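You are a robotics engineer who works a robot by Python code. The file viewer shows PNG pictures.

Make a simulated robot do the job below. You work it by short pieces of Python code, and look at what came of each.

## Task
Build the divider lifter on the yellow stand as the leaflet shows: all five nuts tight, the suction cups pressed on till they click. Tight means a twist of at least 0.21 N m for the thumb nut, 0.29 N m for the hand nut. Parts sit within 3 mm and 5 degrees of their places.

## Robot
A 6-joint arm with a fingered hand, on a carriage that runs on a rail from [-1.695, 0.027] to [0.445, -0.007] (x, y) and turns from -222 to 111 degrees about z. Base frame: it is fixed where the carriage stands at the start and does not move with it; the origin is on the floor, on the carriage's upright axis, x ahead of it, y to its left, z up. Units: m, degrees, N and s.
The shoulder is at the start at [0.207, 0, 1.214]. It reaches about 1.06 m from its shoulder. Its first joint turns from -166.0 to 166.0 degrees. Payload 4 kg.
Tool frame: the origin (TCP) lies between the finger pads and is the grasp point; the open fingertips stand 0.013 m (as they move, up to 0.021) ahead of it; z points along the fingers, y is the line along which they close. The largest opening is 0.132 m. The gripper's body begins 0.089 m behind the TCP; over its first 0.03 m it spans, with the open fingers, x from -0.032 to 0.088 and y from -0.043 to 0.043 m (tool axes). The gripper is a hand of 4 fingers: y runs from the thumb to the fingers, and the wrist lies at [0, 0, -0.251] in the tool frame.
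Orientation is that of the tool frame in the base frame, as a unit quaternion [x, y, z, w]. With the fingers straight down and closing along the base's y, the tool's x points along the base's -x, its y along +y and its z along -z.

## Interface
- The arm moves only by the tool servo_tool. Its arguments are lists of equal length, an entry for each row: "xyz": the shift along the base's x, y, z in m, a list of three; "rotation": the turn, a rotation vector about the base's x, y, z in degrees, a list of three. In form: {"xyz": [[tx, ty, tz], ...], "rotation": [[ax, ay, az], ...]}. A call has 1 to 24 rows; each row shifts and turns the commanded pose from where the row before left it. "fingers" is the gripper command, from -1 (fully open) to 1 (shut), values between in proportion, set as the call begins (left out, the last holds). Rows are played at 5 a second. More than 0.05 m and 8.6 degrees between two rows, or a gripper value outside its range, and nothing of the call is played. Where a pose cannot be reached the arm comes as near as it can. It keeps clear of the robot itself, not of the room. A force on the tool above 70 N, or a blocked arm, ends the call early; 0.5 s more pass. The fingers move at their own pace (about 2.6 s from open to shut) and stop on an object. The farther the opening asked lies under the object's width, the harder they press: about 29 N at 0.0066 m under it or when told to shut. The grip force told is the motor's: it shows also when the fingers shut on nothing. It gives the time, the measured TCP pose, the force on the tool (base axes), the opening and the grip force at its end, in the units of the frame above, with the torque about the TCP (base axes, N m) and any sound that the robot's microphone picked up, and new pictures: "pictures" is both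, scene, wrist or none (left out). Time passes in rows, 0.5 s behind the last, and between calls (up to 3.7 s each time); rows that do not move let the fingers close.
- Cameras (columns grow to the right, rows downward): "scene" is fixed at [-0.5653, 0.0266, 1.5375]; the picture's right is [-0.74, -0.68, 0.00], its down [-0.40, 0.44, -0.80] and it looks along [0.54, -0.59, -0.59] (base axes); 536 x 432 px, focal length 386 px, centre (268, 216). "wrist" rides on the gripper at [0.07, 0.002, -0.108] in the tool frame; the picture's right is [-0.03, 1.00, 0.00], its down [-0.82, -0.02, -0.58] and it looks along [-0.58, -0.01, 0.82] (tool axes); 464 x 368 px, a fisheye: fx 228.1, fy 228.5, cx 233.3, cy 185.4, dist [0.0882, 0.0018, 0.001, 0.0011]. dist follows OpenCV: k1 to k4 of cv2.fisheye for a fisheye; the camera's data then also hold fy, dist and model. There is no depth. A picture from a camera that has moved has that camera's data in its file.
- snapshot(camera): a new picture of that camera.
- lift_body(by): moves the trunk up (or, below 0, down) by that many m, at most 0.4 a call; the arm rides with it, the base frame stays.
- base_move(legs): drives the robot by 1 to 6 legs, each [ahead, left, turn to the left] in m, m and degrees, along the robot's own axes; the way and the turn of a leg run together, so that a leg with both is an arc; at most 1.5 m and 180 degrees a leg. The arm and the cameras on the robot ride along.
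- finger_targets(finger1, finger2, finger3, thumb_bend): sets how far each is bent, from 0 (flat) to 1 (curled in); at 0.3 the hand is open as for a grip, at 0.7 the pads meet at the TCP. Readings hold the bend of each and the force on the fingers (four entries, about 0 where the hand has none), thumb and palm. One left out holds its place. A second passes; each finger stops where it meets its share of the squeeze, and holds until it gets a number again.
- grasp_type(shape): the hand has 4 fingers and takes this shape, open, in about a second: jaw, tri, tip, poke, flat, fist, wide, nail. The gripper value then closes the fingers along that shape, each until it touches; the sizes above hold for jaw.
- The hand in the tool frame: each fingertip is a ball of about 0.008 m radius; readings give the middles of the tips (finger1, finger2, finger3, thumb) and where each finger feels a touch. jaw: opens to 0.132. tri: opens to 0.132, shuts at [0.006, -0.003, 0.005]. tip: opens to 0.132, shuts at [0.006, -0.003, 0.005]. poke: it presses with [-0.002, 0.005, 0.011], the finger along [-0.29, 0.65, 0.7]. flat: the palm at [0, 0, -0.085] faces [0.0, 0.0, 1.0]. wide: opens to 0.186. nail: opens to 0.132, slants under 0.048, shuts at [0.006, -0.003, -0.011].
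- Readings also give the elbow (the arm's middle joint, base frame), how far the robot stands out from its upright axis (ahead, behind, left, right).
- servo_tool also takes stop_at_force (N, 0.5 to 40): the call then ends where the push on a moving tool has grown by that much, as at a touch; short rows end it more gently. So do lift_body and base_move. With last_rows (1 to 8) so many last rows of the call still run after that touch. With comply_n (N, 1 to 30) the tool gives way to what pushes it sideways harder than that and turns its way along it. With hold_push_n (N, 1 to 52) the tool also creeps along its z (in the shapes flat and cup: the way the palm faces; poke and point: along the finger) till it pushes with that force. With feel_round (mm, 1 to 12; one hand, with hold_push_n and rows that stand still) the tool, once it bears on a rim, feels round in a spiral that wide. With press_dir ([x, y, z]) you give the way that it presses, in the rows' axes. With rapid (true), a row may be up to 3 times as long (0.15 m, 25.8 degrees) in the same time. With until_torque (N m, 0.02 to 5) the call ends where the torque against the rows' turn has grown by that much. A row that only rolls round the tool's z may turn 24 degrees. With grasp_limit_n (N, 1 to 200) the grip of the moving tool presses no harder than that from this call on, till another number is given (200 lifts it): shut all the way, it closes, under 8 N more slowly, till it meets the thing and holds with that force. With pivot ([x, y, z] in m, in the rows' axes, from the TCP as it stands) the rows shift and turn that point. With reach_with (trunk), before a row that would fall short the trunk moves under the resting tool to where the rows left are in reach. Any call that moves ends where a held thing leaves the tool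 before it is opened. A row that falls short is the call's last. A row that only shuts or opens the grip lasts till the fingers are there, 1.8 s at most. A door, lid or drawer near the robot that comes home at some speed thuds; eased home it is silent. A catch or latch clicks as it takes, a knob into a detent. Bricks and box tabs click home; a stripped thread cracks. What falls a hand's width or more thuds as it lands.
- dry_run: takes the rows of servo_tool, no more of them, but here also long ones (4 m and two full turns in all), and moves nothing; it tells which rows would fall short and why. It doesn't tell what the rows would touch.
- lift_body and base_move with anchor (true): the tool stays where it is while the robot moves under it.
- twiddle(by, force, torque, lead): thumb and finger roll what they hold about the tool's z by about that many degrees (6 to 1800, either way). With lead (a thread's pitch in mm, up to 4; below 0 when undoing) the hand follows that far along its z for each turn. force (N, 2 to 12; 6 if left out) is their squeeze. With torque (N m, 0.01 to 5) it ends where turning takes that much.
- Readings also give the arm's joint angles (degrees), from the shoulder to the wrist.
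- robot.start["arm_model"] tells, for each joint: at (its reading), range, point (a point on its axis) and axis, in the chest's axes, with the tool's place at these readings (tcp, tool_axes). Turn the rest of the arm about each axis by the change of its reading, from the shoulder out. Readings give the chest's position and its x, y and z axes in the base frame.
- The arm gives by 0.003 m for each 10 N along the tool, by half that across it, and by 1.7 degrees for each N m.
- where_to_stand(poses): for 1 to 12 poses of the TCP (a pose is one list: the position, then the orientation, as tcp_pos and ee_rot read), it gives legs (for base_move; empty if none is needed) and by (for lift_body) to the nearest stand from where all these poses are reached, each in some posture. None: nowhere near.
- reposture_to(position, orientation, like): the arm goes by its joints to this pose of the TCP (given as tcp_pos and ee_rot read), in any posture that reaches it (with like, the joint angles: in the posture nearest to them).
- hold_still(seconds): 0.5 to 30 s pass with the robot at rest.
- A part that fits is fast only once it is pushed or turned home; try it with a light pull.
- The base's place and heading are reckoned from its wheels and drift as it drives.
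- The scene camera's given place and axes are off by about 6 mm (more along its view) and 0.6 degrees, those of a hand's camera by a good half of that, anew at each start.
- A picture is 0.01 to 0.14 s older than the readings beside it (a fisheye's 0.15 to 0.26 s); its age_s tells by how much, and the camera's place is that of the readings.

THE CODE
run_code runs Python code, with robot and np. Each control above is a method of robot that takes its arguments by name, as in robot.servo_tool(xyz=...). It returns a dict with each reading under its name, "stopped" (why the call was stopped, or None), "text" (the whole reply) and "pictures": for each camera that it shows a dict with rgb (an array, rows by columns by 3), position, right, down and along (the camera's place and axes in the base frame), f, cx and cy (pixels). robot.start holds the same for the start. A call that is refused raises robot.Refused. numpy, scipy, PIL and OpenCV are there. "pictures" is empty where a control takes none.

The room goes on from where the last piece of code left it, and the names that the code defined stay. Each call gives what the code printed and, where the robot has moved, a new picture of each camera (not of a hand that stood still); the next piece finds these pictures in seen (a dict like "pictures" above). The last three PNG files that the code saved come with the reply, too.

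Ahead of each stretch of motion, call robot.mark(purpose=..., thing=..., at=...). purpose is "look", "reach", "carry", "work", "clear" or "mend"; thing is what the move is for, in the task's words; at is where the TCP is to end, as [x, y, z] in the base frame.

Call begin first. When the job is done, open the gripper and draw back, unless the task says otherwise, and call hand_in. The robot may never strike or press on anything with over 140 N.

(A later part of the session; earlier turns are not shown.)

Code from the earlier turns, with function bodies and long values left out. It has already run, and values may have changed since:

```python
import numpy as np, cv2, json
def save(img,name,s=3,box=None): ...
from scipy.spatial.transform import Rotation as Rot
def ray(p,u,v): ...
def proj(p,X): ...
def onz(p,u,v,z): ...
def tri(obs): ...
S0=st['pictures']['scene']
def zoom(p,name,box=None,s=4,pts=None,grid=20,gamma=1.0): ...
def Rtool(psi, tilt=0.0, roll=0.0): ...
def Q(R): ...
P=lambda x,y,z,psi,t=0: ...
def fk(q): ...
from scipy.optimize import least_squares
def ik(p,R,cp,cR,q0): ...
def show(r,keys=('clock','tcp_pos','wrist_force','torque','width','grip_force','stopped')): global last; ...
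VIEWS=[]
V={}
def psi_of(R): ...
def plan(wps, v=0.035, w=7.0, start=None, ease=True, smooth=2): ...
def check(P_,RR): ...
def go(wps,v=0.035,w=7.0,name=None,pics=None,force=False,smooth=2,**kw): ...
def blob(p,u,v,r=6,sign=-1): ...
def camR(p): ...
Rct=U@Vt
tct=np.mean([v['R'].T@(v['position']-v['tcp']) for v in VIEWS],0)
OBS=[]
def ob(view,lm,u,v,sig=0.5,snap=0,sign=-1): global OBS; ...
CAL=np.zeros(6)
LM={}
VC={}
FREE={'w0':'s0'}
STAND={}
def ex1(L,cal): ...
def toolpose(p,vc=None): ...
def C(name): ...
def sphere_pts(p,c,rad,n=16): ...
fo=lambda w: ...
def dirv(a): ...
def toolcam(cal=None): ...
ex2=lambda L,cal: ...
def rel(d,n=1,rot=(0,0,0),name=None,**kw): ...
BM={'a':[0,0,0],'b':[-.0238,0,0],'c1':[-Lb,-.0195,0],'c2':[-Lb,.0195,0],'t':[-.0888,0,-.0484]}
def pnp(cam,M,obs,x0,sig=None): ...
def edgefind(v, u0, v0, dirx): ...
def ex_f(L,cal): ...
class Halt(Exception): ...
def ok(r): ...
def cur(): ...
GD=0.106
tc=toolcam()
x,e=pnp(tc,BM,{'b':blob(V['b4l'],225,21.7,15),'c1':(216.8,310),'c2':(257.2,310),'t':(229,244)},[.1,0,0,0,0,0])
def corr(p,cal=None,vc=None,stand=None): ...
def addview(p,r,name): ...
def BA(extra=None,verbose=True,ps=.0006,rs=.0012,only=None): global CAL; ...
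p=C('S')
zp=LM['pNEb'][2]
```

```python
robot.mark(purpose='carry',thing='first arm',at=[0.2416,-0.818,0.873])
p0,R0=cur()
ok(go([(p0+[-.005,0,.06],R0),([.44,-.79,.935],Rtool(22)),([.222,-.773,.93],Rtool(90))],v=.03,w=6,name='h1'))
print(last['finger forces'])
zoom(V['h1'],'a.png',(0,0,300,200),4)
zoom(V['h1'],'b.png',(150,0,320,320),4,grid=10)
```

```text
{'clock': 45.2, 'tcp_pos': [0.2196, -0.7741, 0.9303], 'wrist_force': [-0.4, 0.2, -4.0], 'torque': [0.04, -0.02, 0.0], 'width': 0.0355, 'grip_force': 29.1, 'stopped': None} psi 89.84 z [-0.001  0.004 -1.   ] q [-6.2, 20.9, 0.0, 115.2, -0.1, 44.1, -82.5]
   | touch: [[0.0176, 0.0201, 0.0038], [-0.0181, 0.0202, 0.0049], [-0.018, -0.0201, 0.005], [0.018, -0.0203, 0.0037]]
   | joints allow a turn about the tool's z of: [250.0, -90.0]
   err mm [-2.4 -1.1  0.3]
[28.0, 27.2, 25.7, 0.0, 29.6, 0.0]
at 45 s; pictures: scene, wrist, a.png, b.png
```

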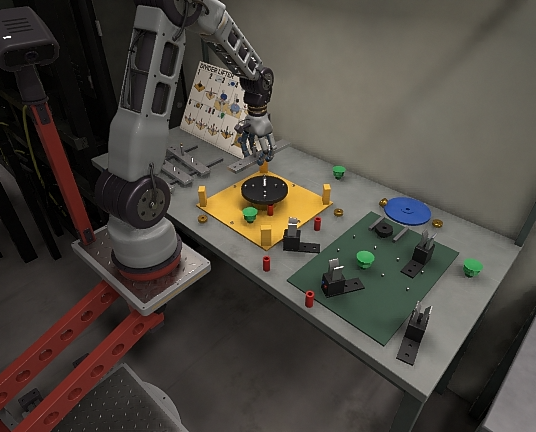

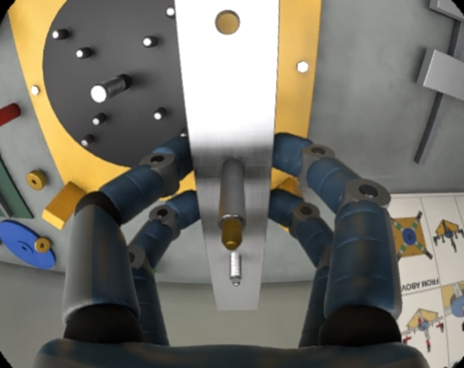

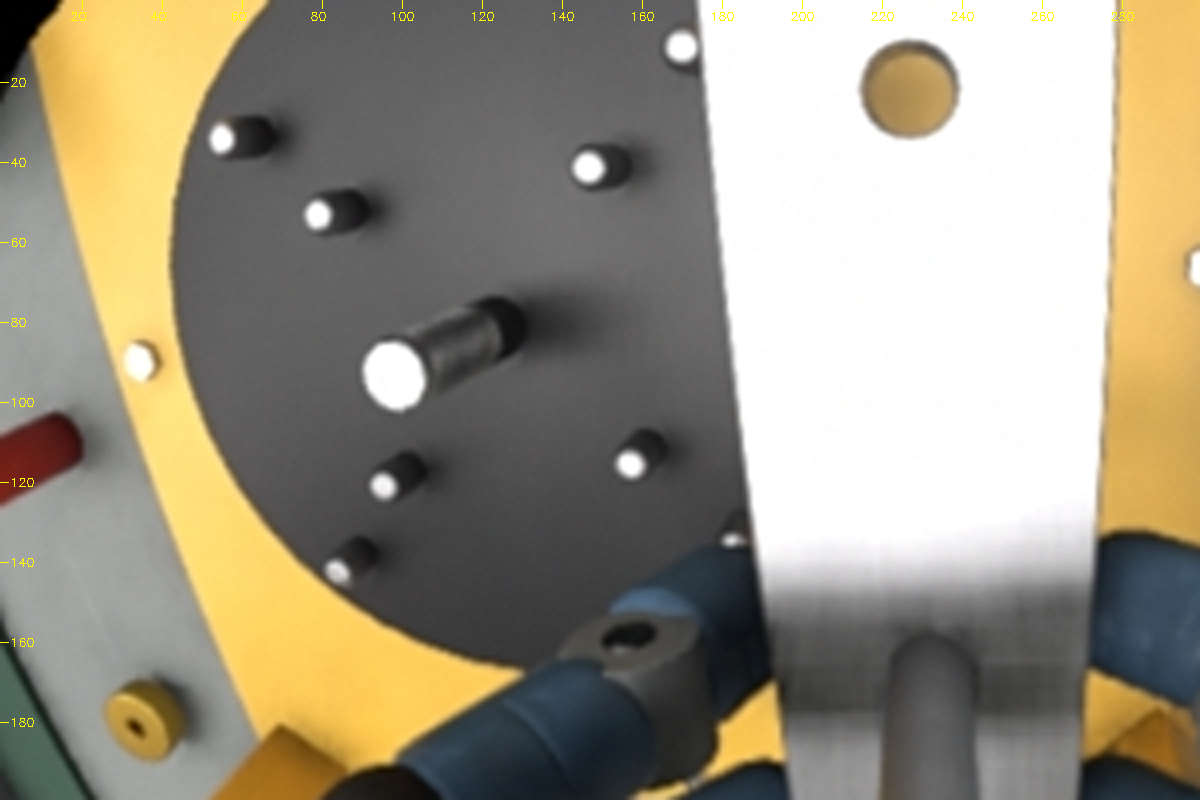

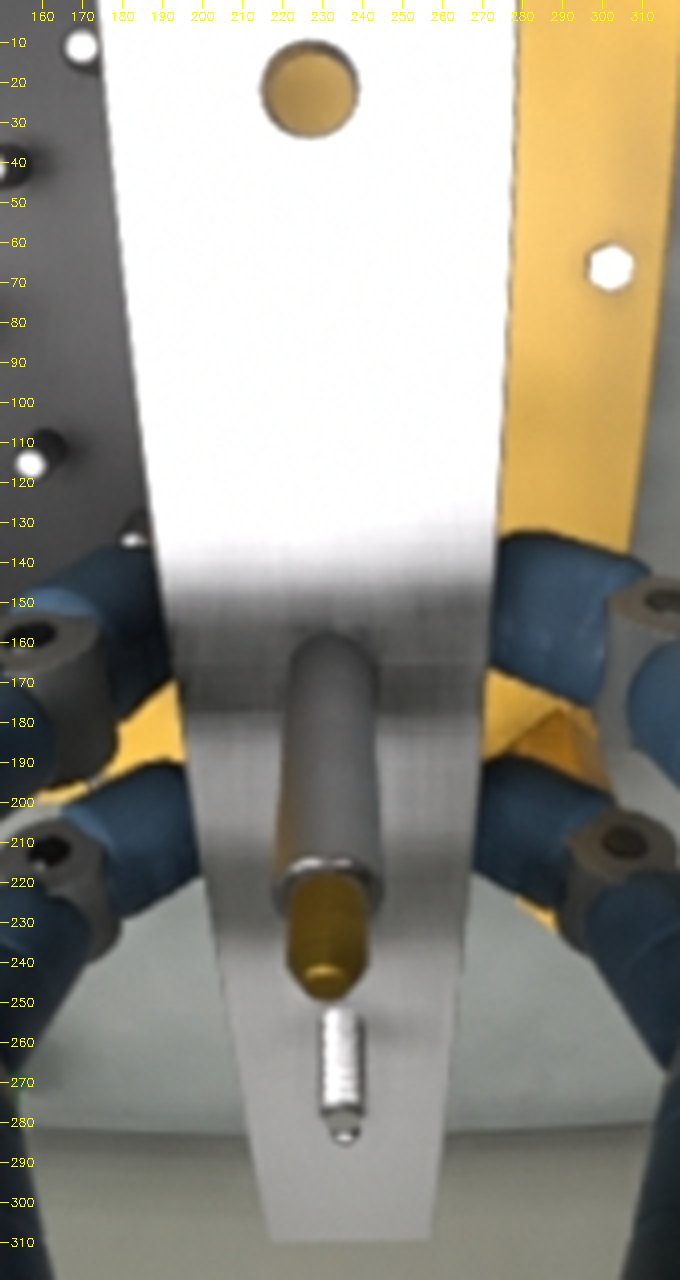

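```python
for l,u,v in [('pNEb',169.5,11),('pNEa',146.3,41),('pNWa',78.7,52.7),('pNWb',54.3,33.8),('pSWa',95,120.7),('pSWb',83.3,141.8),('pSEa',156.8,115.2)]: ob('h1',l,u,v,.25,6,1)
ob('h1','stud',97.7,93,.3,11,1); ob('h1','scrE',301.7,66,.3,9,1); ob('h1','scrW',34.3,89.3,.4,7,1)
ob('S','stud',264.3,178.6,.7); ob('S','scrW',298.3,220.7,.7)
for l,u,v in [('pNEa',252.6,184.9),('pSWa',275.3,184.2),('pSWb',282.9,184),('pNWa',264.4,191),('pNWb',264.3,195)]: ob('S',l,u,v,.5)
ob('h1','pSEb',182.3,135,1.)
PA={'NE':45,'NW':135,'SW':225,'SE':-45}
def hubfit(L):
    ks=[(k,j) for k in PA for j in 'ab']; X=np.array([L['p'+k+j] for k,j in ks]); c=X.mean(0)
    z=((X[:,0]-c[0])+1j*(X[:,1]-c[1]))*np.exp(-1j*np.radians([PA[k] for k,j in ks])); ang=np.angle(z.sum())
    z=z*np.exp(-1j*ang); ra=z.real[0::2].mean(); rb=z.real[1::2].mean()
    res=np.r_[z.imag,z.real[0::2]-ra,z.real[1::2]-rb,X[:,2]-c[2],(L['stud']-c)[:2],rb-ra-np.linalg.norm(L['b3a']-L['b3b'])]
    return c,np.degrees(ang),ra,rb,res
ex3=lambda L,cal: np.r_[ex2(L,cal),hubfit(L)[4]/.0001,(L['scrE'][2]-L['scrW'][2])/.0002,(L['scrE'][2]-L['scrS'][2])/.0002]
BA(ex3,.5,only=('s','p'))
print(hubfit(LM)[:4])
tc=toolcam()
xb,e=pnp(tc,BM,{'b':blob(V['h1'],226.7,21.5,15),'c1':(216.8,309.7),'c2':(257.2,309.5),'t':(230.7,244.3)},[.1,0,0,0,0,0]);print(xb[:3],np.degrees(xb[3:]),e)
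p=C('h1'); print(onz(p,42,65,.866),onz(p,110,162.5,.866))
```

```text
Traceback (most recent call last):
  File "code25", line 42, in BA
    r=least_squares(f,x0,x_scale=.001,loss='soft_l1',f_scale=2.5,max_nfev=12)
  File "code25", line 40, in f
    if extra: res.append(np.array(extra(L,cal)))
                                  ~~~~~^^^^^^^
  File "code27", line 14, in <lambda>
    ex3=lambda L,cal: np.r_[ex2(L,cal),hubfit(L)[4]/.0001,(L['scrE'][2]-L['scrW'][2])/.0002,(L['scrE'][2]-L['scrS'][2])/.0002]
                                       ~~~~~~^^^
  File "code27", line 9, in hubfit
    ks=[(k,j) for k in PA for j in 'ab']; X=np.array([L['p'+k+j] for k,j in ks]); c=X.mean(0)
                                                      ~^^^^^^^^^
KeyError: 'pSEa'
at 45 s; pictures: none, as the robot has not moved
```

```python
ob('S','pSEa',264,178.7,2.)
BA(ex3,.5,only=('s','p'))
print(hubfit(LM)[:4])
tc=toolcam()
xb,e=pnp(tc,BM,{'b':blob(V['h1'],226.7,21.5,15),'c1':(216.8,309.7),'c2':(257.2,309.5),'t':(230.7,244.3)},[.1,0,0,0,0,0]);print(xb[:3],np.degrees(xb[3:]),e)
p=C('h1'); hc=hubfit(LM)[0]
for z in (.864,.866,.868): print(z,[np.linalg.norm((onz(p,*uv,z)-hc)[:2]) for uv in [(42,65),(110,162.5),(52.5,20),(60,125)]],onz(p,122.7,81,z))
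```

```text
cal mm [2.9403 1.2712 4.8534] deg [0.2369 0.0839 0.0485] sd [0.4637 0.351  0.4199] [0.1077 0.117  0.1124] cost 39.3748935383852 stand {'s0': array([ 0.0007,  0.002 , -0.0027])}
S [-2.1  3.2 -3.1] [ 0.59  0.25 -0.03] {'b2a': [-0.8, 0.4], 'leafBR': [-0.9, 0.3], 'stud': [-0.1, -1.4], 'scrW': [0.8, 0.1], 'pSWa': [0.5, 0.1], 'pSWb': [0.5, 0.1]}
b4g [-0.2  0.8 -0.2] [ 0.02 -0.   -0.04] {'b4t': [-0.2, -1.0]}
b4h [-0.4 -0.5  0.2] [-0.04  0.05  0.07] {'b4t': [-0.3, 0.7], 'leafBR': [1.0, -0.1], 'pSEb': [0.3, 1.8]}
b4r [ 0.2 -0.1  0.1] [-0.   -0.02 -0.01] {}
h1 [ 1.3  1.5 -1. ] [ 0.02 -0.05 -0.01] {'pSEb': [0.2, 1.8]}
w0 [ 0.1 -0.1  0.2] [-0.02 -0.    0.01] {'b4t': [-0.6, 0.3], 'leafBR': [-0.2, -1.1]}
w1 [-0.1 -0.4  0.4] [-0.04  0.   -0.03] {}
pNEa [ 0.1684 -0.6961  0.8775] [1.  0.8 1. ]
pNEb [ 0.1857 -0.6793  0.8775] [0.9 0.8 1. ]
pNWa [ 0.1168 -0.6954  0.8775] [1.1 0.9 1. ]
pNWb [ 0.0999 -0.6781  0.8775] [1.2 0.9 1. ]
pSEa [ 0.1677 -0.7477  0.8775] [0.9 0.8 1. ]
pSEb [ 0.1845 -0.765   0.8777] [0.9 0.9 1. ]
pSWa [ 0.1161 -0.747   0.8775] [1.1 0.9 1. ]
pSWb [ 0.0988 -0.7638  0.8774] [1.2 1.  1. ]
postSE [ 0.2835 -0.8644  0.8671] [2.1 1.1 1.3]
scrE [ 0.2882 -0.723   0.8093] [0.9 0.7 0.9]
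scrS [ 0.1422 -0.864   0.8092] [2.1 1.4 1. ]
scrW [-0.0041 -0.7197  0.8093] [1.7 1.2 1. ]
stud [ 0.1422 -0.7216  0.9043] [1.  0.8 1. ]
(array([ 0.1422, -0.7216,  0.8775]), np.float64(-0.7829550838409095), np.float64(0.0364940606480057), np.float64(0.060595382361401634))
[ 0.1042 -0.     -0.0069] [ 0.0132  0.4305 -0.0797] [ 0.0275 -0.0136  0.2101  0.1311 -0.1977 -0.1082 -0.0299 -0.0002]
0.864 [np.float64(0.07779348656258026), np.float64(0.0774151820819982), np.float64(0.07713617653889021), np.float64(0.07955266466002078)] [ 0.14   -0.7217  0.864 ]
0.866 [np.float64(0.07603816333276088), np.float64(0.07585873707594924), np.float64(0.07574863515097688), np.float64(0.07761886825597887)] [ 0.141  -0.7214  0.866 ]
0.868 [np.float64(0.07428697481890853), np.float64(0.0743103529801279), np.float64(0.07437167960117297), np.float64(0.07568525876223448)] [ 0.142  -0.7212  0.868 ]
at 45 s; pictures: none, as the robot has not moved
```

```python
ob('h1','pSEb',182.3,136.5,3.); ob('S','stud',264.3,177.5,3.); ob('b4h','pSEb',223,344,3.); ob('h1','scrW',34.3,89.3,.8)
OBS=[o for o in OBS if o[1]!='leafBR']
BA(ex3,.7,only=('st',)); hc,ha,ra,rb,_=hubfit(LM); print(hc,ha,ra,rb)
BM['b']=[-.024,0,0]
CMD=None
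_st=robot.servo_tool
def servo(xyz,rotation,**kw):
    global CMD
    if CMD is None: CMD=np.array(last['tcp_pos'])
    r=_st(xyz=xyz,rotation=rotation,**kw)
    if r['stopped'] or any(k in kw for k in('hold_push_n','comply_n','pivot')): CMD=np.array(r['tcp_pos'])
    else: CMD=CMD+np.sum(xyz,0)
    return r
def show(r,keys=('clock','tcp_pos','wrist_force','torque','width','grip_force')):
    global last
    last=r
    R=Rot.from_quat(r['ee_rot']).as_matrix()
    print(*[r.get(k) for k in keys],'psi %.2f'%psi_of(R),'z',np.round(R[:2,2],3),'q',r['joint angles'],'m-cmd',None if CMD is None else np.round((np.array(r['tcp_pos'])-CMD)*1e3,1))
    known=('clock','tcp_pos','ee_rot','wrist_force','torque:','width','grip_force','shape','bend','finger forces','fingertips','joint angles','elbow','trunk travel','robot x','stands out','chest ','at ','joints allow')
    for l in r['text'].split('\n'):
        if not l.startswith(known): print('   |',l)
    return r
def snap(name):
    V[name]=addview(robot.snapshot(camera='wrist')['pictures']['wrist'],last,name); VC.pop(name,None); return V[name]
def go(wps,v=0.035,w=7.0,name=None,force=False,smooth=2,**kw):
    xyz,rot,P_,RR=plan(wps,v,w,smooth=smooth)
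    bad,q=check(P_,RR)
    if bad and not force:
        print('NOT PLAYED',bad[0],bad[-1]); raise Halt('unreachable')
    n=len(xyz); k=int(np.ceil(n/24)); idx=np.array_split(np.arange(n),k)
    for j,i in enumerate(idx):
        r=servo(xyz[i].tolist(),rot[i].tolist(),**kw)
        if r['stopped']: break
    show(r); print('   err mm',np.round((np.array(r['tcp_pos'])-P_[-1])*1000,1))
    if name: snap(name)
    return r
def rel(d,n=1,rot=(0,0,0),name=None,**kw):
    r=servo([(np.array(d,float)/n).tolist()]*n,[(np.array(rot,float)/n).tolist()]*n,**kw); show(r)
    if name: snap(name)
    return r
def place_pose(key,xb,dz):
    # tool pose that puts the held arm's top face dz above its seat on pin pair key
    a=PA[key]+ha; Rb=Rtool(a+180); Rt=Rb@Rot.from_rotvec(xb[3:]).as_matrix().T
    pb=np.r_[(hc+rb*dirv(a))[:2],0.8795+dz]
    return pb-Rt@(xb[:3]+Rot.from_rotvec(xb[3:]).apply(BM['b'])),Rt
t,Rt=place_pose('SE',xb,.015); print(t,psi_of(Rt))
ok(go([(t+[0,0,.02],Rt),(t,None)],v=.02,w=6,name='h2'))
p=C('h2')
zoom(V['h2'],'a.png',(170,0,290,70),10,pts=proj(p,np.array([LM['pSEb']])),grid=10)
```

```text
cal mm [3.3733 0.8578 4.9135] deg [ 0.1607 -0.0184 -0.1011] sd [0.4679 0.3491 0.4154] [0.109  0.1169 0.106 ] cost 20.524120634056853 stand {'s0': array([-0.0005,  0.0012, -0.0021])}
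S [-6.3  3.5  1.6] [0.58 0.37 0.13] {}
b4g [-0.   0.6 -0.3] [ 0.01 -0.   -0.03] {'b4t': [-0.1, -1.0]}
b4h [-0.1 -0.5 -0. ] [-0.04  0.05  0.08] {'b4t': [-0.3, 0.8]}
b4r [ 0.4 -0.2  0.1] [-0.01 -0.03  0.  ] {}
h1 [ 0.3  0.6 -0.3] [ 0.02 -0.05 -0.  ] {}
w0 [ 0.  -0.   0.2] [-0.02 -0.   -0.  ] {'b4t': [-0.7, 0.3]}
w1 [-0.5 -0.4  0.3] [-0.06  0.03 -0.04] {}
stud [ 0.1414 -0.7225  0.9058] [0.8 0.7 1. ]
[ 0.1414 -0.7225  0.8786] -0.6458320088728503 0.036322499675717934 0.06038796590008264
[ 0.2397 -0.8232  0.8884] 134.27441188210858
47.6 [0.2416, -0.8244, 0.8868] [0.6, -0.3, -3.3] [0.03, 0.06, 0.01] 0.0355 28.3 psi 134.61 z [ 0.014 -0.002] q [-7.4, 30.0, 0.0, 108.0, 1.2, 41.6, -127.0] m-cmd [ 1.9 -1.2 -1.6]
   | touch: [[0.018, 0.0201, 0.0051], [-0.0183, 0.0199, 0.0045], [-0.0188, -0.0207, 0.004], [0.0175, -0.0191, 0.0041]]
   err mm [ 1.9 -1.2 -1.6]
at 48 s; pictures: scene, wrist, a.png
```

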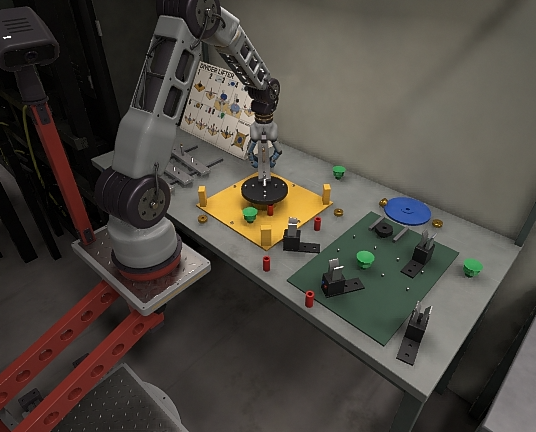

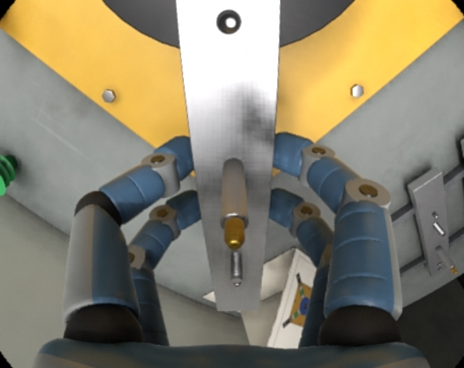

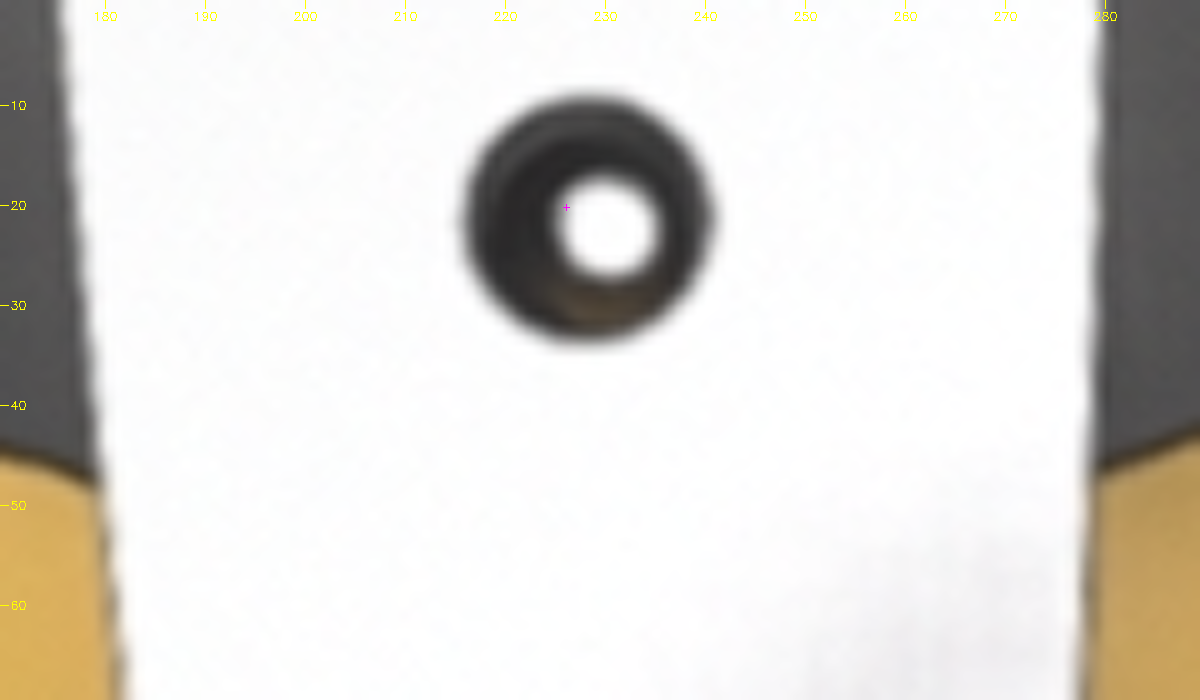

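```python
ob('h2','pSEb',*blob(V['h2'],230.2,22.2,8,1),.25); ob('h2','scrE',357,91,.6); ob('h2','scrS',109,95.5,.6)
BA(ex3,.7,only=('st',)); hc,ha,ra,rb,_=hubfit(LM); print(hc,ha,ra,rb)
zoom(V['h2'],'a.png',(195,200,275,320),7,grid=10)
zoom(V['h2'],'b.png',(90,70,380,120),4,grid=10)
def pin_off(name,hole_uv,pin_uv,ztop):
    p=C(name); tc=toolcam(); 
    o,d=ray(p,*hole_uv); o2,d2=ray(tc,*hole_uv); H=o+d*(ztop-o2[2])/d2[2]
    Pn=onz(p,*pin_uv,hc[2]); return Pn-H,H
d,H=pin_off('h2',(228.2,21.3),(230.2,22.2),-.0067); print(d,H)
```

```text
cal mm [3.637  0.7114 4.9526] deg [ 0.1283 -0.0539 -0.1362] sd [0.4562 0.3359 0.4071] [0.1054 0.1109 0.1001] cost 24.048836779460427 stand {'s0': array([-0.0004,  0.001 , -0.0022])}
S [-3.2  3.4  2.5] [0.55 0.47 0.12] {}
b4g [-0.1  0.7 -0.2] [ 0.02 -0.   -0.03] {'b4t': [-0.1, -0.9]}
b4h [-0.1 -0.4 -0. ] [-0.03  0.06  0.09] {'b4t': [-0.3, 0.8], 'pSEb': [-0.3, 0.7]}
b4r [ 0.5 -0.1  0.1] [-0.   -0.03 -0.  ] {}
h1 [ 1.   0.5 -0.2] [ 0.01 -0.08 -0.01] {}
h2 [-0.7 -0.1 -0.3] [0.01 0.02 0.02] {}
w0 [ 0.  -0.   0.2] [-0.02 -0.    0.  ] {'b4t': [-0.7, 0.3]}
w1 [-0.5 -0.5  0.4] [-0.07  0.03 -0.04] {}
stud [ 0.1426 -0.7223  0.9066] [0.7 0.5 0.9]
[ 0.1426 -0.7223  0.8795] -0.6049263024497824 0.03607535585034416 0.060036656276366805
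[ 0.0002  0.0008 -0.0128] [ 0.1843 -0.7659  0.8923]
at 48 s; pictures: a.png, b.png
```

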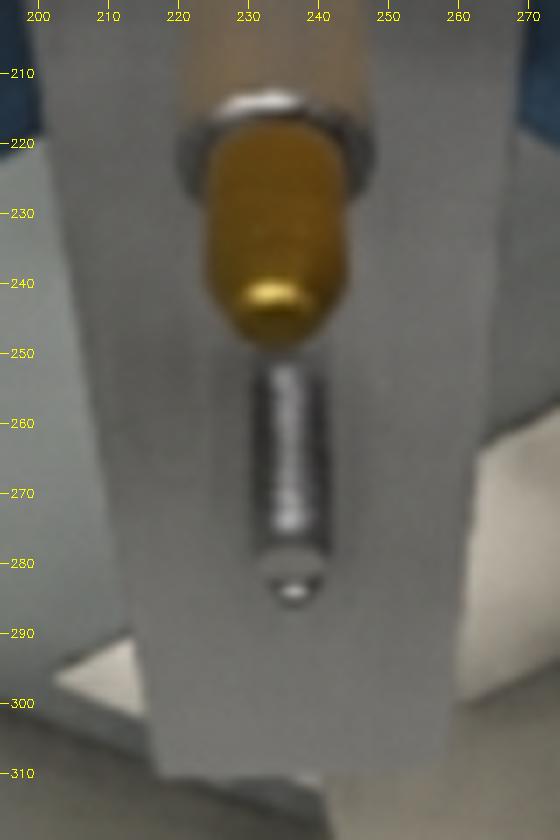

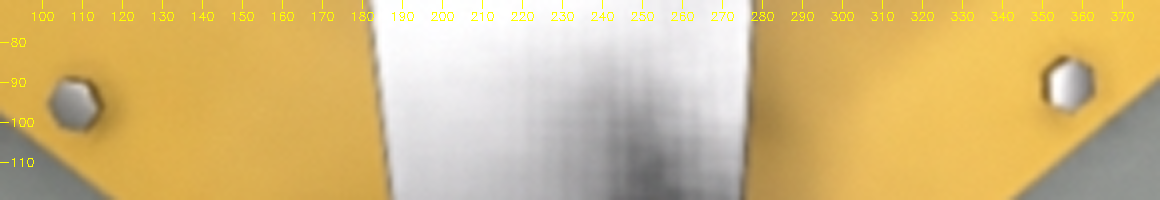

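```python
robot.mark(purpose='carry',thing='first arm',at=[0.2418,-0.8236,0.874])
r=servo([[.0002,.0008,-.001]]+[[0,0,-.003]]*5,[[0,0,0]]*6,stop_at_force=9); show(r); snap('h3')
print(last['finger forces'])
zoom(V['h3'],'a.png',(150,0,320,320),4,grid=10)
```

```text
49.5 [0.2417, -0.822, 0.8748] [0.4, 0.1, -1.7] [0.09, 0.1, 0.01] 0.0358 29.6 psi 134.35 z [ 0.014 -0.002] q [-7.4, 30.9, 0.0, 108.5, 1.2, 40.4, -126.9] m-cmd [0. 0. 0.]
   | touch: [[0.0184, 0.0211, 0.005], [-0.0183, 0.0203, 0.005], [-0.0172, -0.0187, 0.0045], [0.0177, -0.019, 0.0038]]
   | stopped in row 6: the force on the tool changed by as much as was asked; the commanded pose now lies on the row's line, as far along as the tool got
[28.3, 28.3, 26.8, 0.0, 30.0, 0.1]
at 49 s; pictures: scene, wrist, a.png
```

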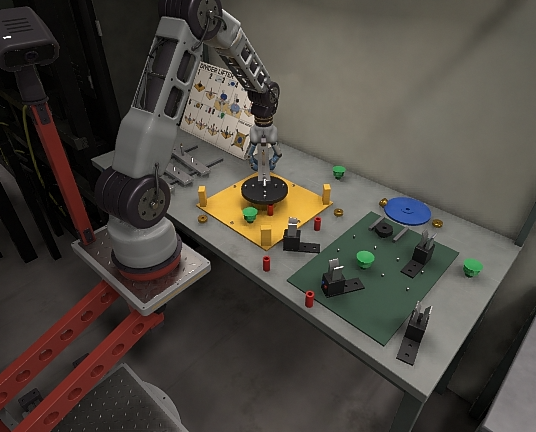

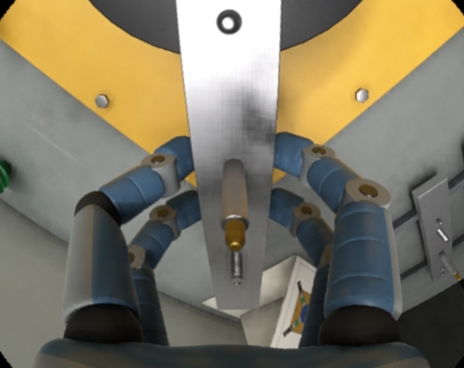

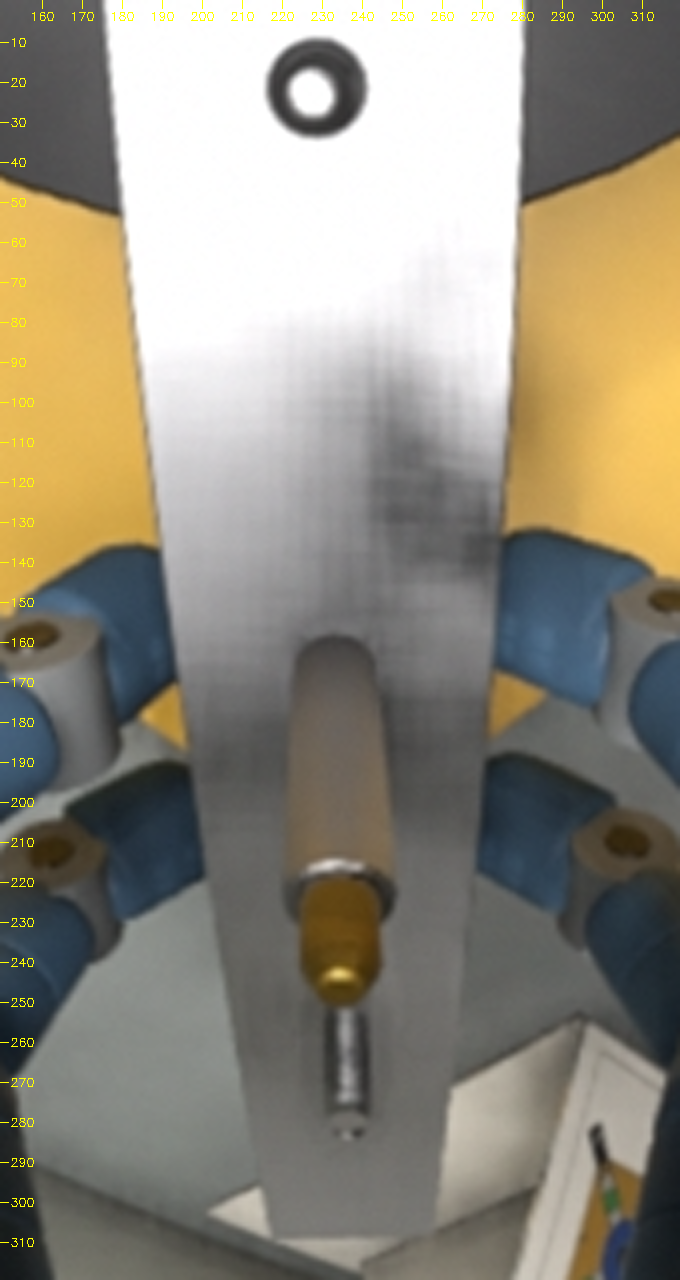

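```python
def bar_grasp(b):
    d=LM[b+'a']-LM[b+'b']; a=np.degrees(np.arctan2(d[1],d[0])); g=LM[b+'a']-GD*dirv(a); g[2]=0.821; return g,a
for b in('b3','b2','b1'): print(bar_grasp(b))
g,a=bar_grasp('b3')
robot.mark(purpose='clear',thing='first arm',at=[0.24,-0.82,0.96])
ok(rel([0,0,0],1,fingers=fo(.056)))
p0,R0=cur()
robot.mark(purpose='reach',thing='second arm',at=g.tolist())
ok(go([(p0+[0,0,.09],R0),([.33,-.79,.975],Rtool(100)),(np.r_[g[:2],.93],Rtool(a)),(np.r_[g[:2],.87],None),(g,None)],v=.03,w=7.5,name='b3g'))
print(last['finger forces'])
zoom(V['b3g'],'a.png',(110,0,360,320),3.5)
```

```text
(array([ 0.5659, -0.7267,  0.821 ]), np.float64(-6.681681525332284))
(array([ 0.5634, -0.6388,  0.821 ]), np.float64(-3.3505939522053287))
(array([ 0.5656, -0.5447,  0.821 ]), np.float64(1.8782074811535023))
50.8 [0.2418, -0.8219, 0.8743] [-0.1, 0.5, -0.9] [-0.03, 0.02, -0.01] 0.0565 0.1 psi 134.46 z [ 0.016 -0.004] q [-7.4, 30.9, 0.0, 108.7, 1.4, 40.0, -127.1] m-cmd [ 0.1  0.1 -0.5]
   | mean force: [0.09, 0.09, 0.41]
57.2 [0.5657, -0.7277, 0.822] [-0.2, -0.1, -0.5] [-0.02, 0.01, 0.01] 0.0565 0.0 psi -6.42 z [ 0.002 -0.   ] q [-42.4, 41.9, 0.0, 97.4, 0.2, 40.8, 49.7] m-cmd [-0.1 -0.9  0.5]
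   err mm [-0.2 -1.   1. ]
[0.1, 0.1, 0.0, 0.1, 0.0, 0.0]
at 57 s; pictures: scene, wrist, a.png
```

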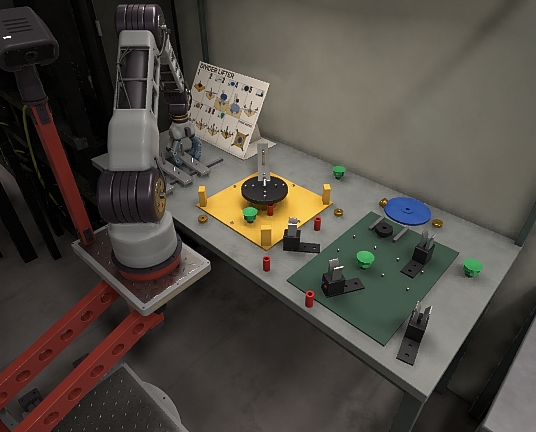

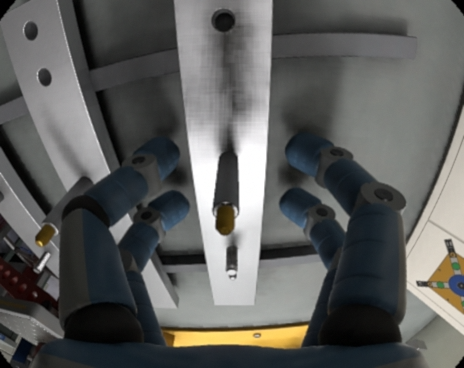

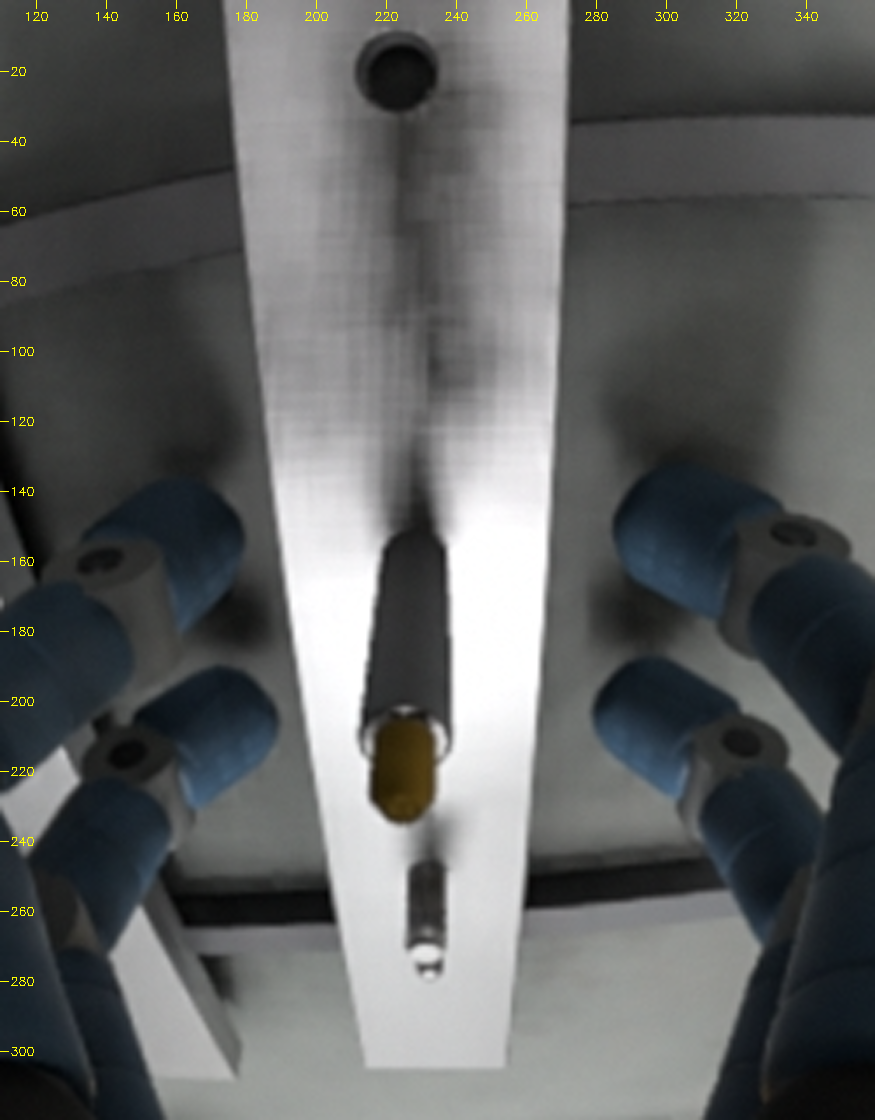

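```python
ob('b3g','b3b',*blob(V['b3g'],223,20.3,15),.3); ob('b3g','b2a',*blob(V['b3g'],30,30,13),.5); ob('b3g','b2b',*blob(V['b3g'],43.5,77,12),.5); ob('b3g','scrE',257,335.5,.8)
p0,R0=cur()
ok(rel(-R0[:,1]*.002+[0,0,-.002],1,fingers=fo(.044)))
ok(rel([0,0,0],1,fingers=1)); print(last['finger forces'],last['fingertips'])
robot.mark(purpose='carry',thing='second arm',at=[0.043,-0.82,0.875])
ok(rel([0,0,.02],2,name='b3l')); print(last['finger forces'])
zoom(V['b3l'],'a.png',(150,0,320,320),4,grid=10)
```

```text
57.8 [0.5652, -0.7255, 0.8217] [0.5, 0.5, 0.6] [0.02, 0.01, 0.0] 0.0475 1.6 psi -7.11 z [ 0.002 -0.   ] q [-42.6, 41.8, 0.0, 97.6, 0.2, 40.5, 50.4] m-cmd [-0.8 -0.7  2.2]
58.5 [0.5655, -0.7256, 0.8206] [-0.5, 0.3, -1.1] [-0.01, -0.03, 0.02] 0.0389 28.7 psi -7.00 z [ 0.002 -0.   ] q [-42.5, 41.9, 0.0, 97.7, 0.3, 40.5, 50.3] m-cmd [-0.5 -0.8  1.1]
   | mean force: [-0.11, -0.24, -0.32]
   | touch: [[0.018, 0.0207, 0.0041], [-0.0182, 0.0204, 0.0044], [-0.0177, -0.02, 0.0046], [0.0183, -0.0201, 0.0034]]
[23.7, 24.2, 23.9, 0.0, 23.8, 0.0] [[0.0183, 0.0241, 0.004], [-0.0179, 0.025, 0.0035], [-0.0179, -0.0239, 0.0037], [0.0185, -0.0249, 0.0037]]
59.4 [0.5653, -0.7251, 0.8417] [-0.3, 0.4, -4.3] [-0.03, -0.04, 0.01] 0.039 29.6 psi -7.11 z [ 0.004 -0.   ] q [-42.5, 39.9, 0.0, 97.7, 0.3, 42.4, 50.3] m-cmd [-0.7 -0.3  2.2]
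   | touch: [[0.0183, 0.0197, 0.0041], [-0.0179, 0.0195, 0.004], [-0.018, -0.02, 0.0041], [0.0185, -0.0199, 0.0037]]
[23.9, 24.2, 24.1, 0.1, 23.9, 0.1]
at 59 s; pictures: scene, wrist, a.png
```

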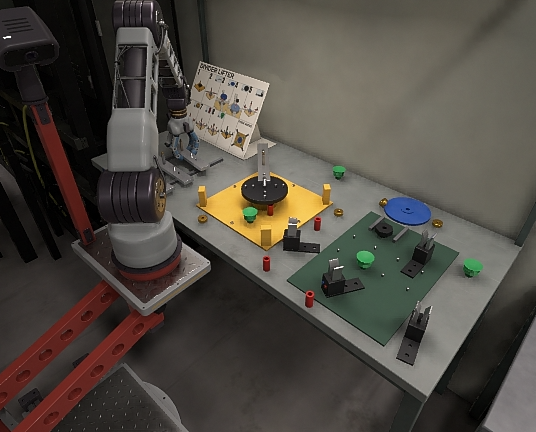

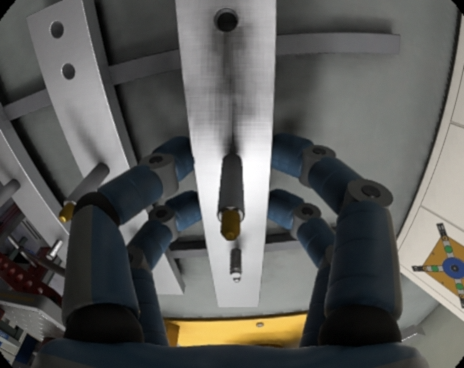

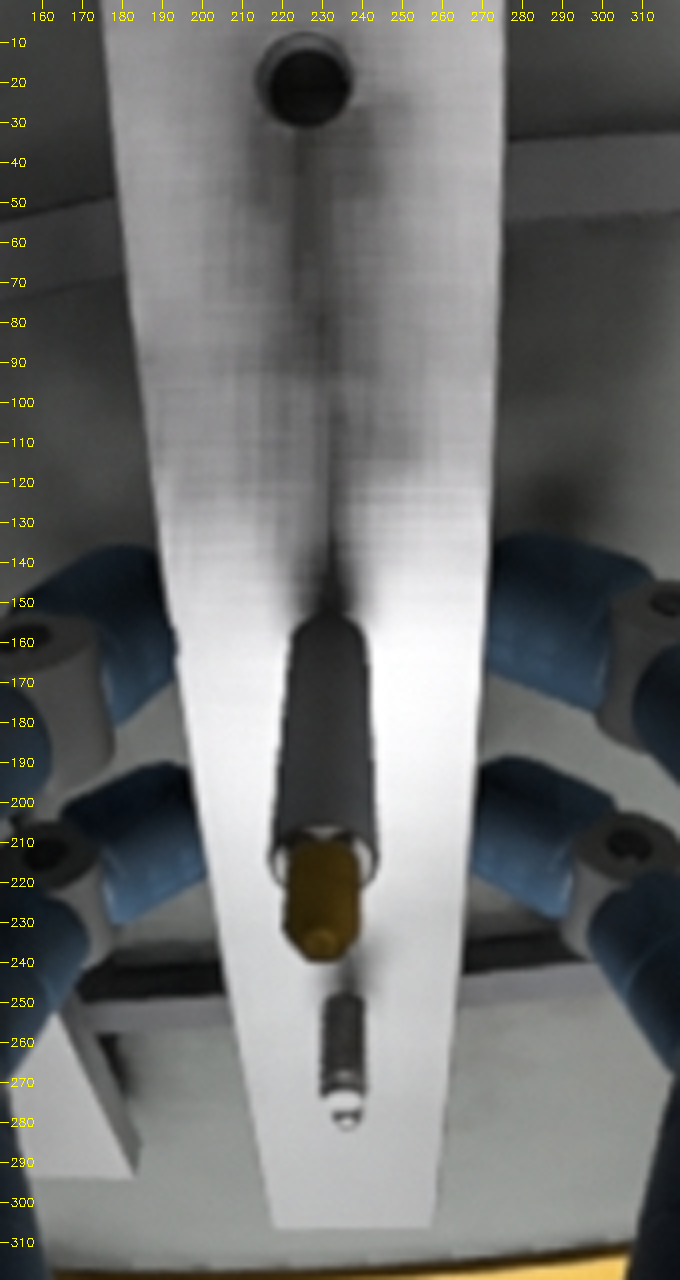

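```python
tc=toolcam()
xb,e=pnp(tc,BM,{'b':(225.8,19.7),'c1':(217.3,306.2),'c2':(257.5,306),'t':(229.8,234.7)},[.1,0,0,0,0,0]);print(xb[:3],np.degrees(xb[3:]),e)
def place_pose(key,xb,dz):
    a=PA[key]+ha; Rb=Rtool(a+180); Rt=Rb@Rot.from_rotvec(xb[3:]).as_matrix().T
    pb=np.r_[(hc+rb*dirv(a))[:2],0.881+dz]
    return pb-Rt@(xb[:3]+Rot.from_rotvec(xb[3:]).apply(BM['b'])),Rt
t,Rt=place_pose('SW',xb,.016); print(t,psi_of(Rt))
p0,R0=cur()
ok(go([(p0+[-.005,0,.07],R0),([.46,-.745,.975],Rtool(0)),([.14,-.80,.975],Rtool(36)),(t+[0,0,.055],Rt),(t,None)],v=.03,w=6,name='h4'))
p=C('h4')
zoom(V['h4'],'a.png',(170,0,290,70),10,pts=proj(p,np.array([LM['pSWb']])),grid=10)
zoom(V['h4'],'b.png',(195,200,275,320),7,grid=10)
```

```text
[ 0.1059 -0.0011 -0.0036] [-0.1682  0.3069 -0.5032] [ 0.034  -0.0134  0.2035  0.1553 -0.1889 -0.1335 -0.0364  0.0001]
[ 0.0413 -0.8218  0.894 ] 43.89227662816089
64.6 [0.0422, -0.8218, 0.8933] [-0.1, 0.8, -4.2] [0.01, 0.0, -0.03] 0.0389 28.5 psi 44.41 z [-0.012  0.002] q [13.5, 30.1, 0.0, 106.7, -1.0, 43.2, -56.1] m-cmd [ 0.2 -0.4  1.5]
   | touch: [[0.0179, 0.0193, 0.0038], [-0.0171, 0.0202, 0.0044], [-0.0177, -0.0198, 0.0035], [0.0185, -0.0201, 0.0048]]
   err mm [ 0.9 -0.  -0.7]
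at 65 s; pictures: scene, wrist, a.png, b.png
```

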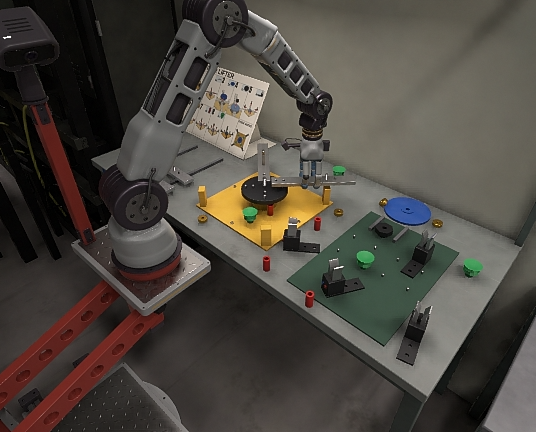

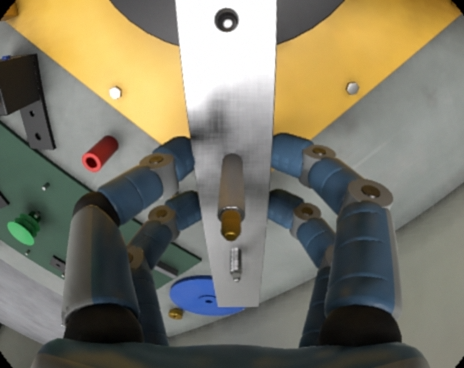

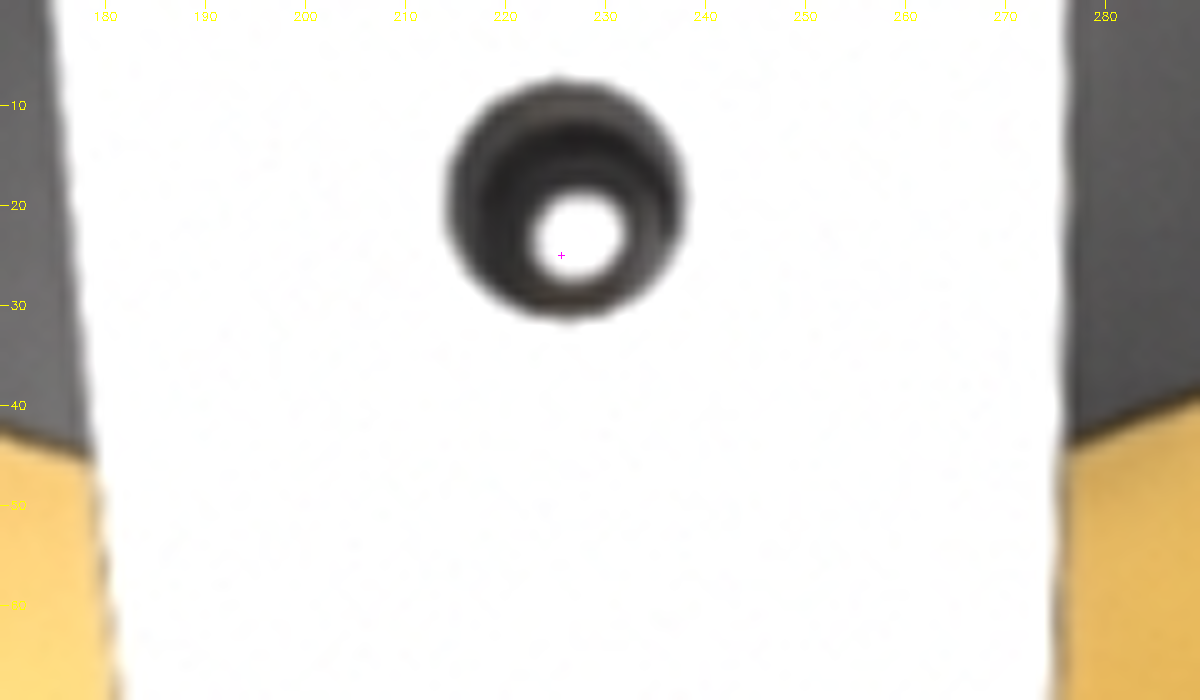

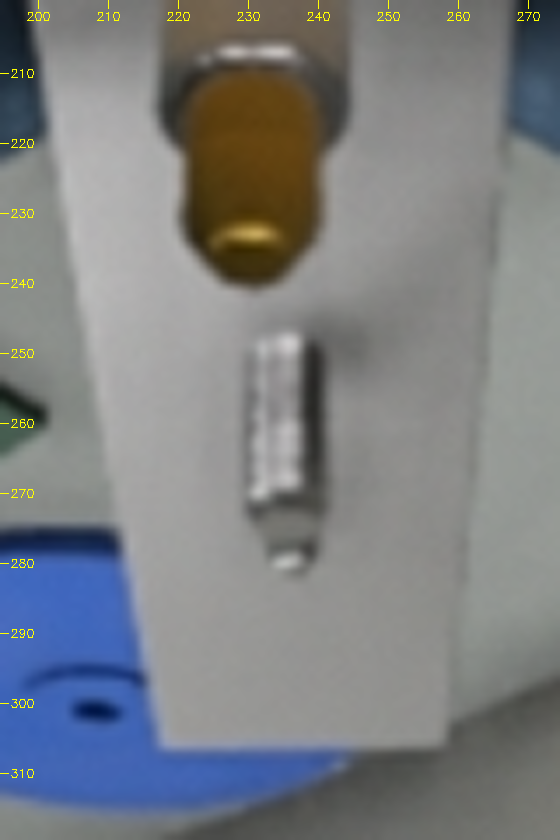

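```python
ob('h4','pSWb',*blob(V['h4'],227.3,23,7,1),.25); ob('h4','scrW',115.5,93,.6); ob('h4','scrS',352,88,.6)
d,H=pin_off('h4',(226,19.5),(227.3,23),-.0036); print(d,H)
def seat(d,n=6):
    r=servo([[d[0],d[1],-.002]]+[[0,0,-.003]]*n,[[0,0,0]]*(n+1),stop_at_force=9); show(r); return r
r=seat(d); snap('h5')
zoom(V['h5'],'a.png',(150,0,320,320),4,grid=10)
```

```text
[-0.0004 -0.0002 -0.0169] [ 0.1013 -0.764   0.8964]
66.7 [0.042, -0.8224, 0.8786] [1.4, 2.8, -1.7] [-0.01, -0.07, -0.02] 0.0389 29.2 psi 44.31 z [-0.012  0.002] q [13.6, 31.4, 0.0, 107.1, -1.0, 41.6, -56.2] m-cmd [0. 0. 0.]
   | touch: [[0.0182, 0.0199, 0.0043], [-0.0184, 0.0197, 0.0036], [-0.0177, -0.0197, 0.004], [0.0182, -0.0205, 0.0034]]
   | stopped in row 7: the force on the tool changed by as much as was asked; the commanded pose now lies on the row's line, as far along as the tool got
at 67 s; pictures: scene, wrist, a.png
```

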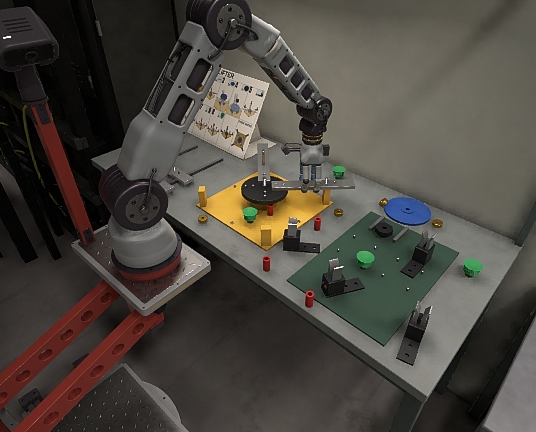

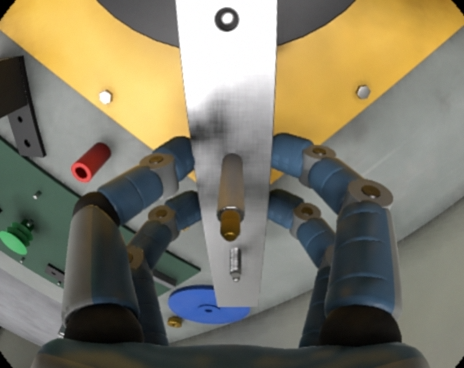

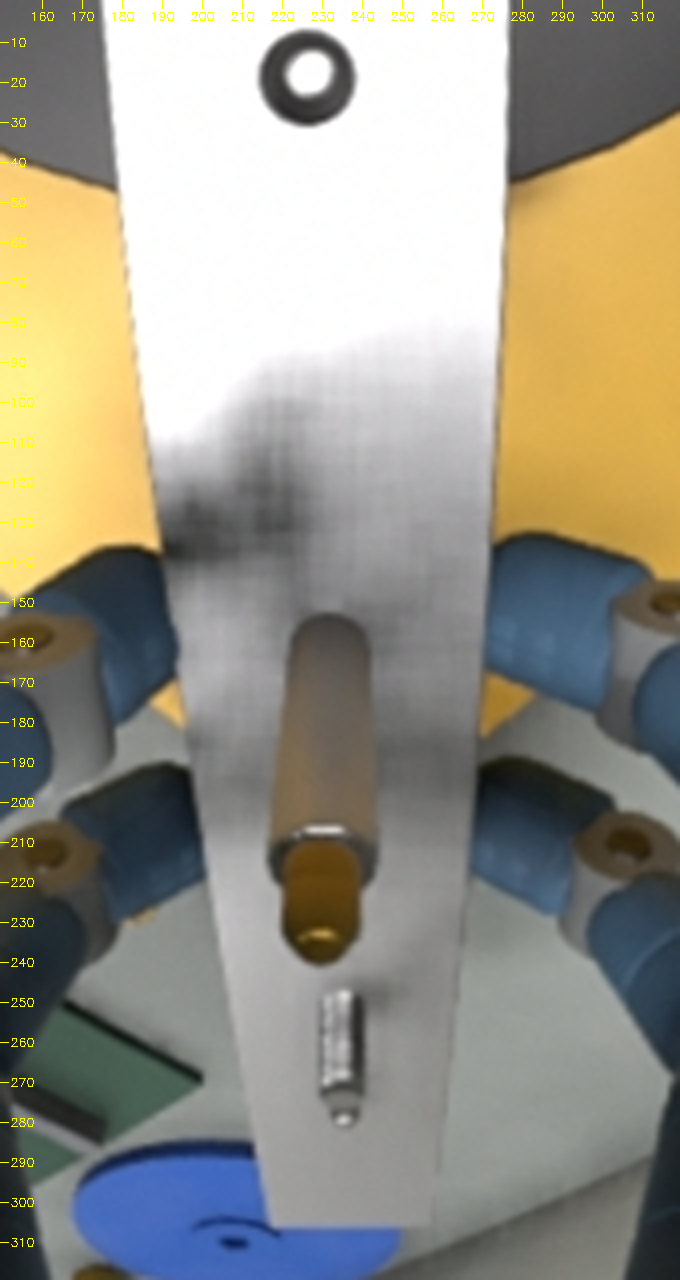

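```python
BA(ex3,1.,only=('st',)); hc,ha,ra,rb,_=hubfit(LM); print(hc,ha,ra,rb)
g,a=bar_grasp('b2'); g[2]=.8205; print(g,a)
robot.mark(purpose='clear',thing='second arm',at=[0.042,-0.82,0.96])
ok(rel([0,0,0],1,fingers=fo(.056)))
p0,R0=cur()
robot.mark(purpose='reach',thing='third arm',at=g.tolist())
ok(go([(p0+[0,0,.09],R0),([.14,-.77,.98],Rtool(36)),([.44,-.66,.97],Rtool(4)),(np.r_[g[:2],.93],Rtool(a)),(np.r_[g[:2],.87],None),(g,None)],v=.033,w=7.5,name='b2g'))
print(last['finger forces'])
zoom(V['b2g'],'a.png',(110,0,360,320),3.5)
```

```text
cal mm [3.3478 0.5866 4.8781] deg [ 0.075   0.0077 -0.1303] sd [0.4234 0.2937 0.4105] [0.0946 0.106  0.0808] cost 33.293196897138124 stand {'s0': array([-0.    ,  0.001 , -0.0027])}
S [-1.8  2.1  3.3] [0.58 0.53 0.14] {}
b3g [0.8 0.1 0.2] [ 0.01 -0.04  0.01] {'scrE': [-1.1, -0.6]}
b4g [-0.2  0.6 -0.3] [ 0.02  0.   -0.03] {}
b4h [-0.3 -0.3 -0.1] [-0.04  0.08  0.07] {}
b4r [ 0.2 -0.1  0. ] [-0.   -0.02  0.  ] {}
h1 [ 1.1  0.4 -0.6] [-0.   -0.11  0.  ] {'scrW': [1.6, 0.5]}
h2 [-0.5 -0.1 -0.4] [ 0.01  0.03 -0.01] {}
h4 [-0.3 -0.   0.6] [0.   0.01 0.01] {}
w0 [ 0.  -0.   0.2] [-0.02  0.   -0.  ] {}
w1 [-0.6 -0.6  0.4] [-0.08  0.03 -0.06] {}
stud [ 0.1432 -0.7226  0.9067] [0.5 0.4 0.8]
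[ 0.1431 -0.7225  0.8796] -0.5989892195372397 0.035911293731559074 0.05982270413617999
[ 0.5633 -0.6389  0.8205] -3.334577875944215
68.5 [0.0421, -0.8223, 0.8787] [-0.2, -0.1, -0.3] [0.0, 0.0, 0.01] 0.0562 0.0 psi 44.31 z [-0.013  0.001] q [13.5, 31.3, 0.0, 107.2, -1.2, 41.4, -56.0] m-cmd [0.1 0.1 0.1]
   | mean force: [0.61, 0.25, -0.04]
74.5 [0.5601, -0.6395, 0.8219] [0.9, -0.4, -0.5] [0.0, -0.02, -0.02] 0.0562 0.0 psi -3.44 z [-0.002 -0.004] q [-48.8, 35.9, 0.0, 110.4, -0.3, 33.5, 53.6] m-cmd [-3.1 -0.5  1.5]
   err mm [-3.2 -0.6  1.4]
[0.1, 0.1, 0.0, 0.0, 0.0, 0.0]
at 74 s; pictures: scene, wrist, a.png
```

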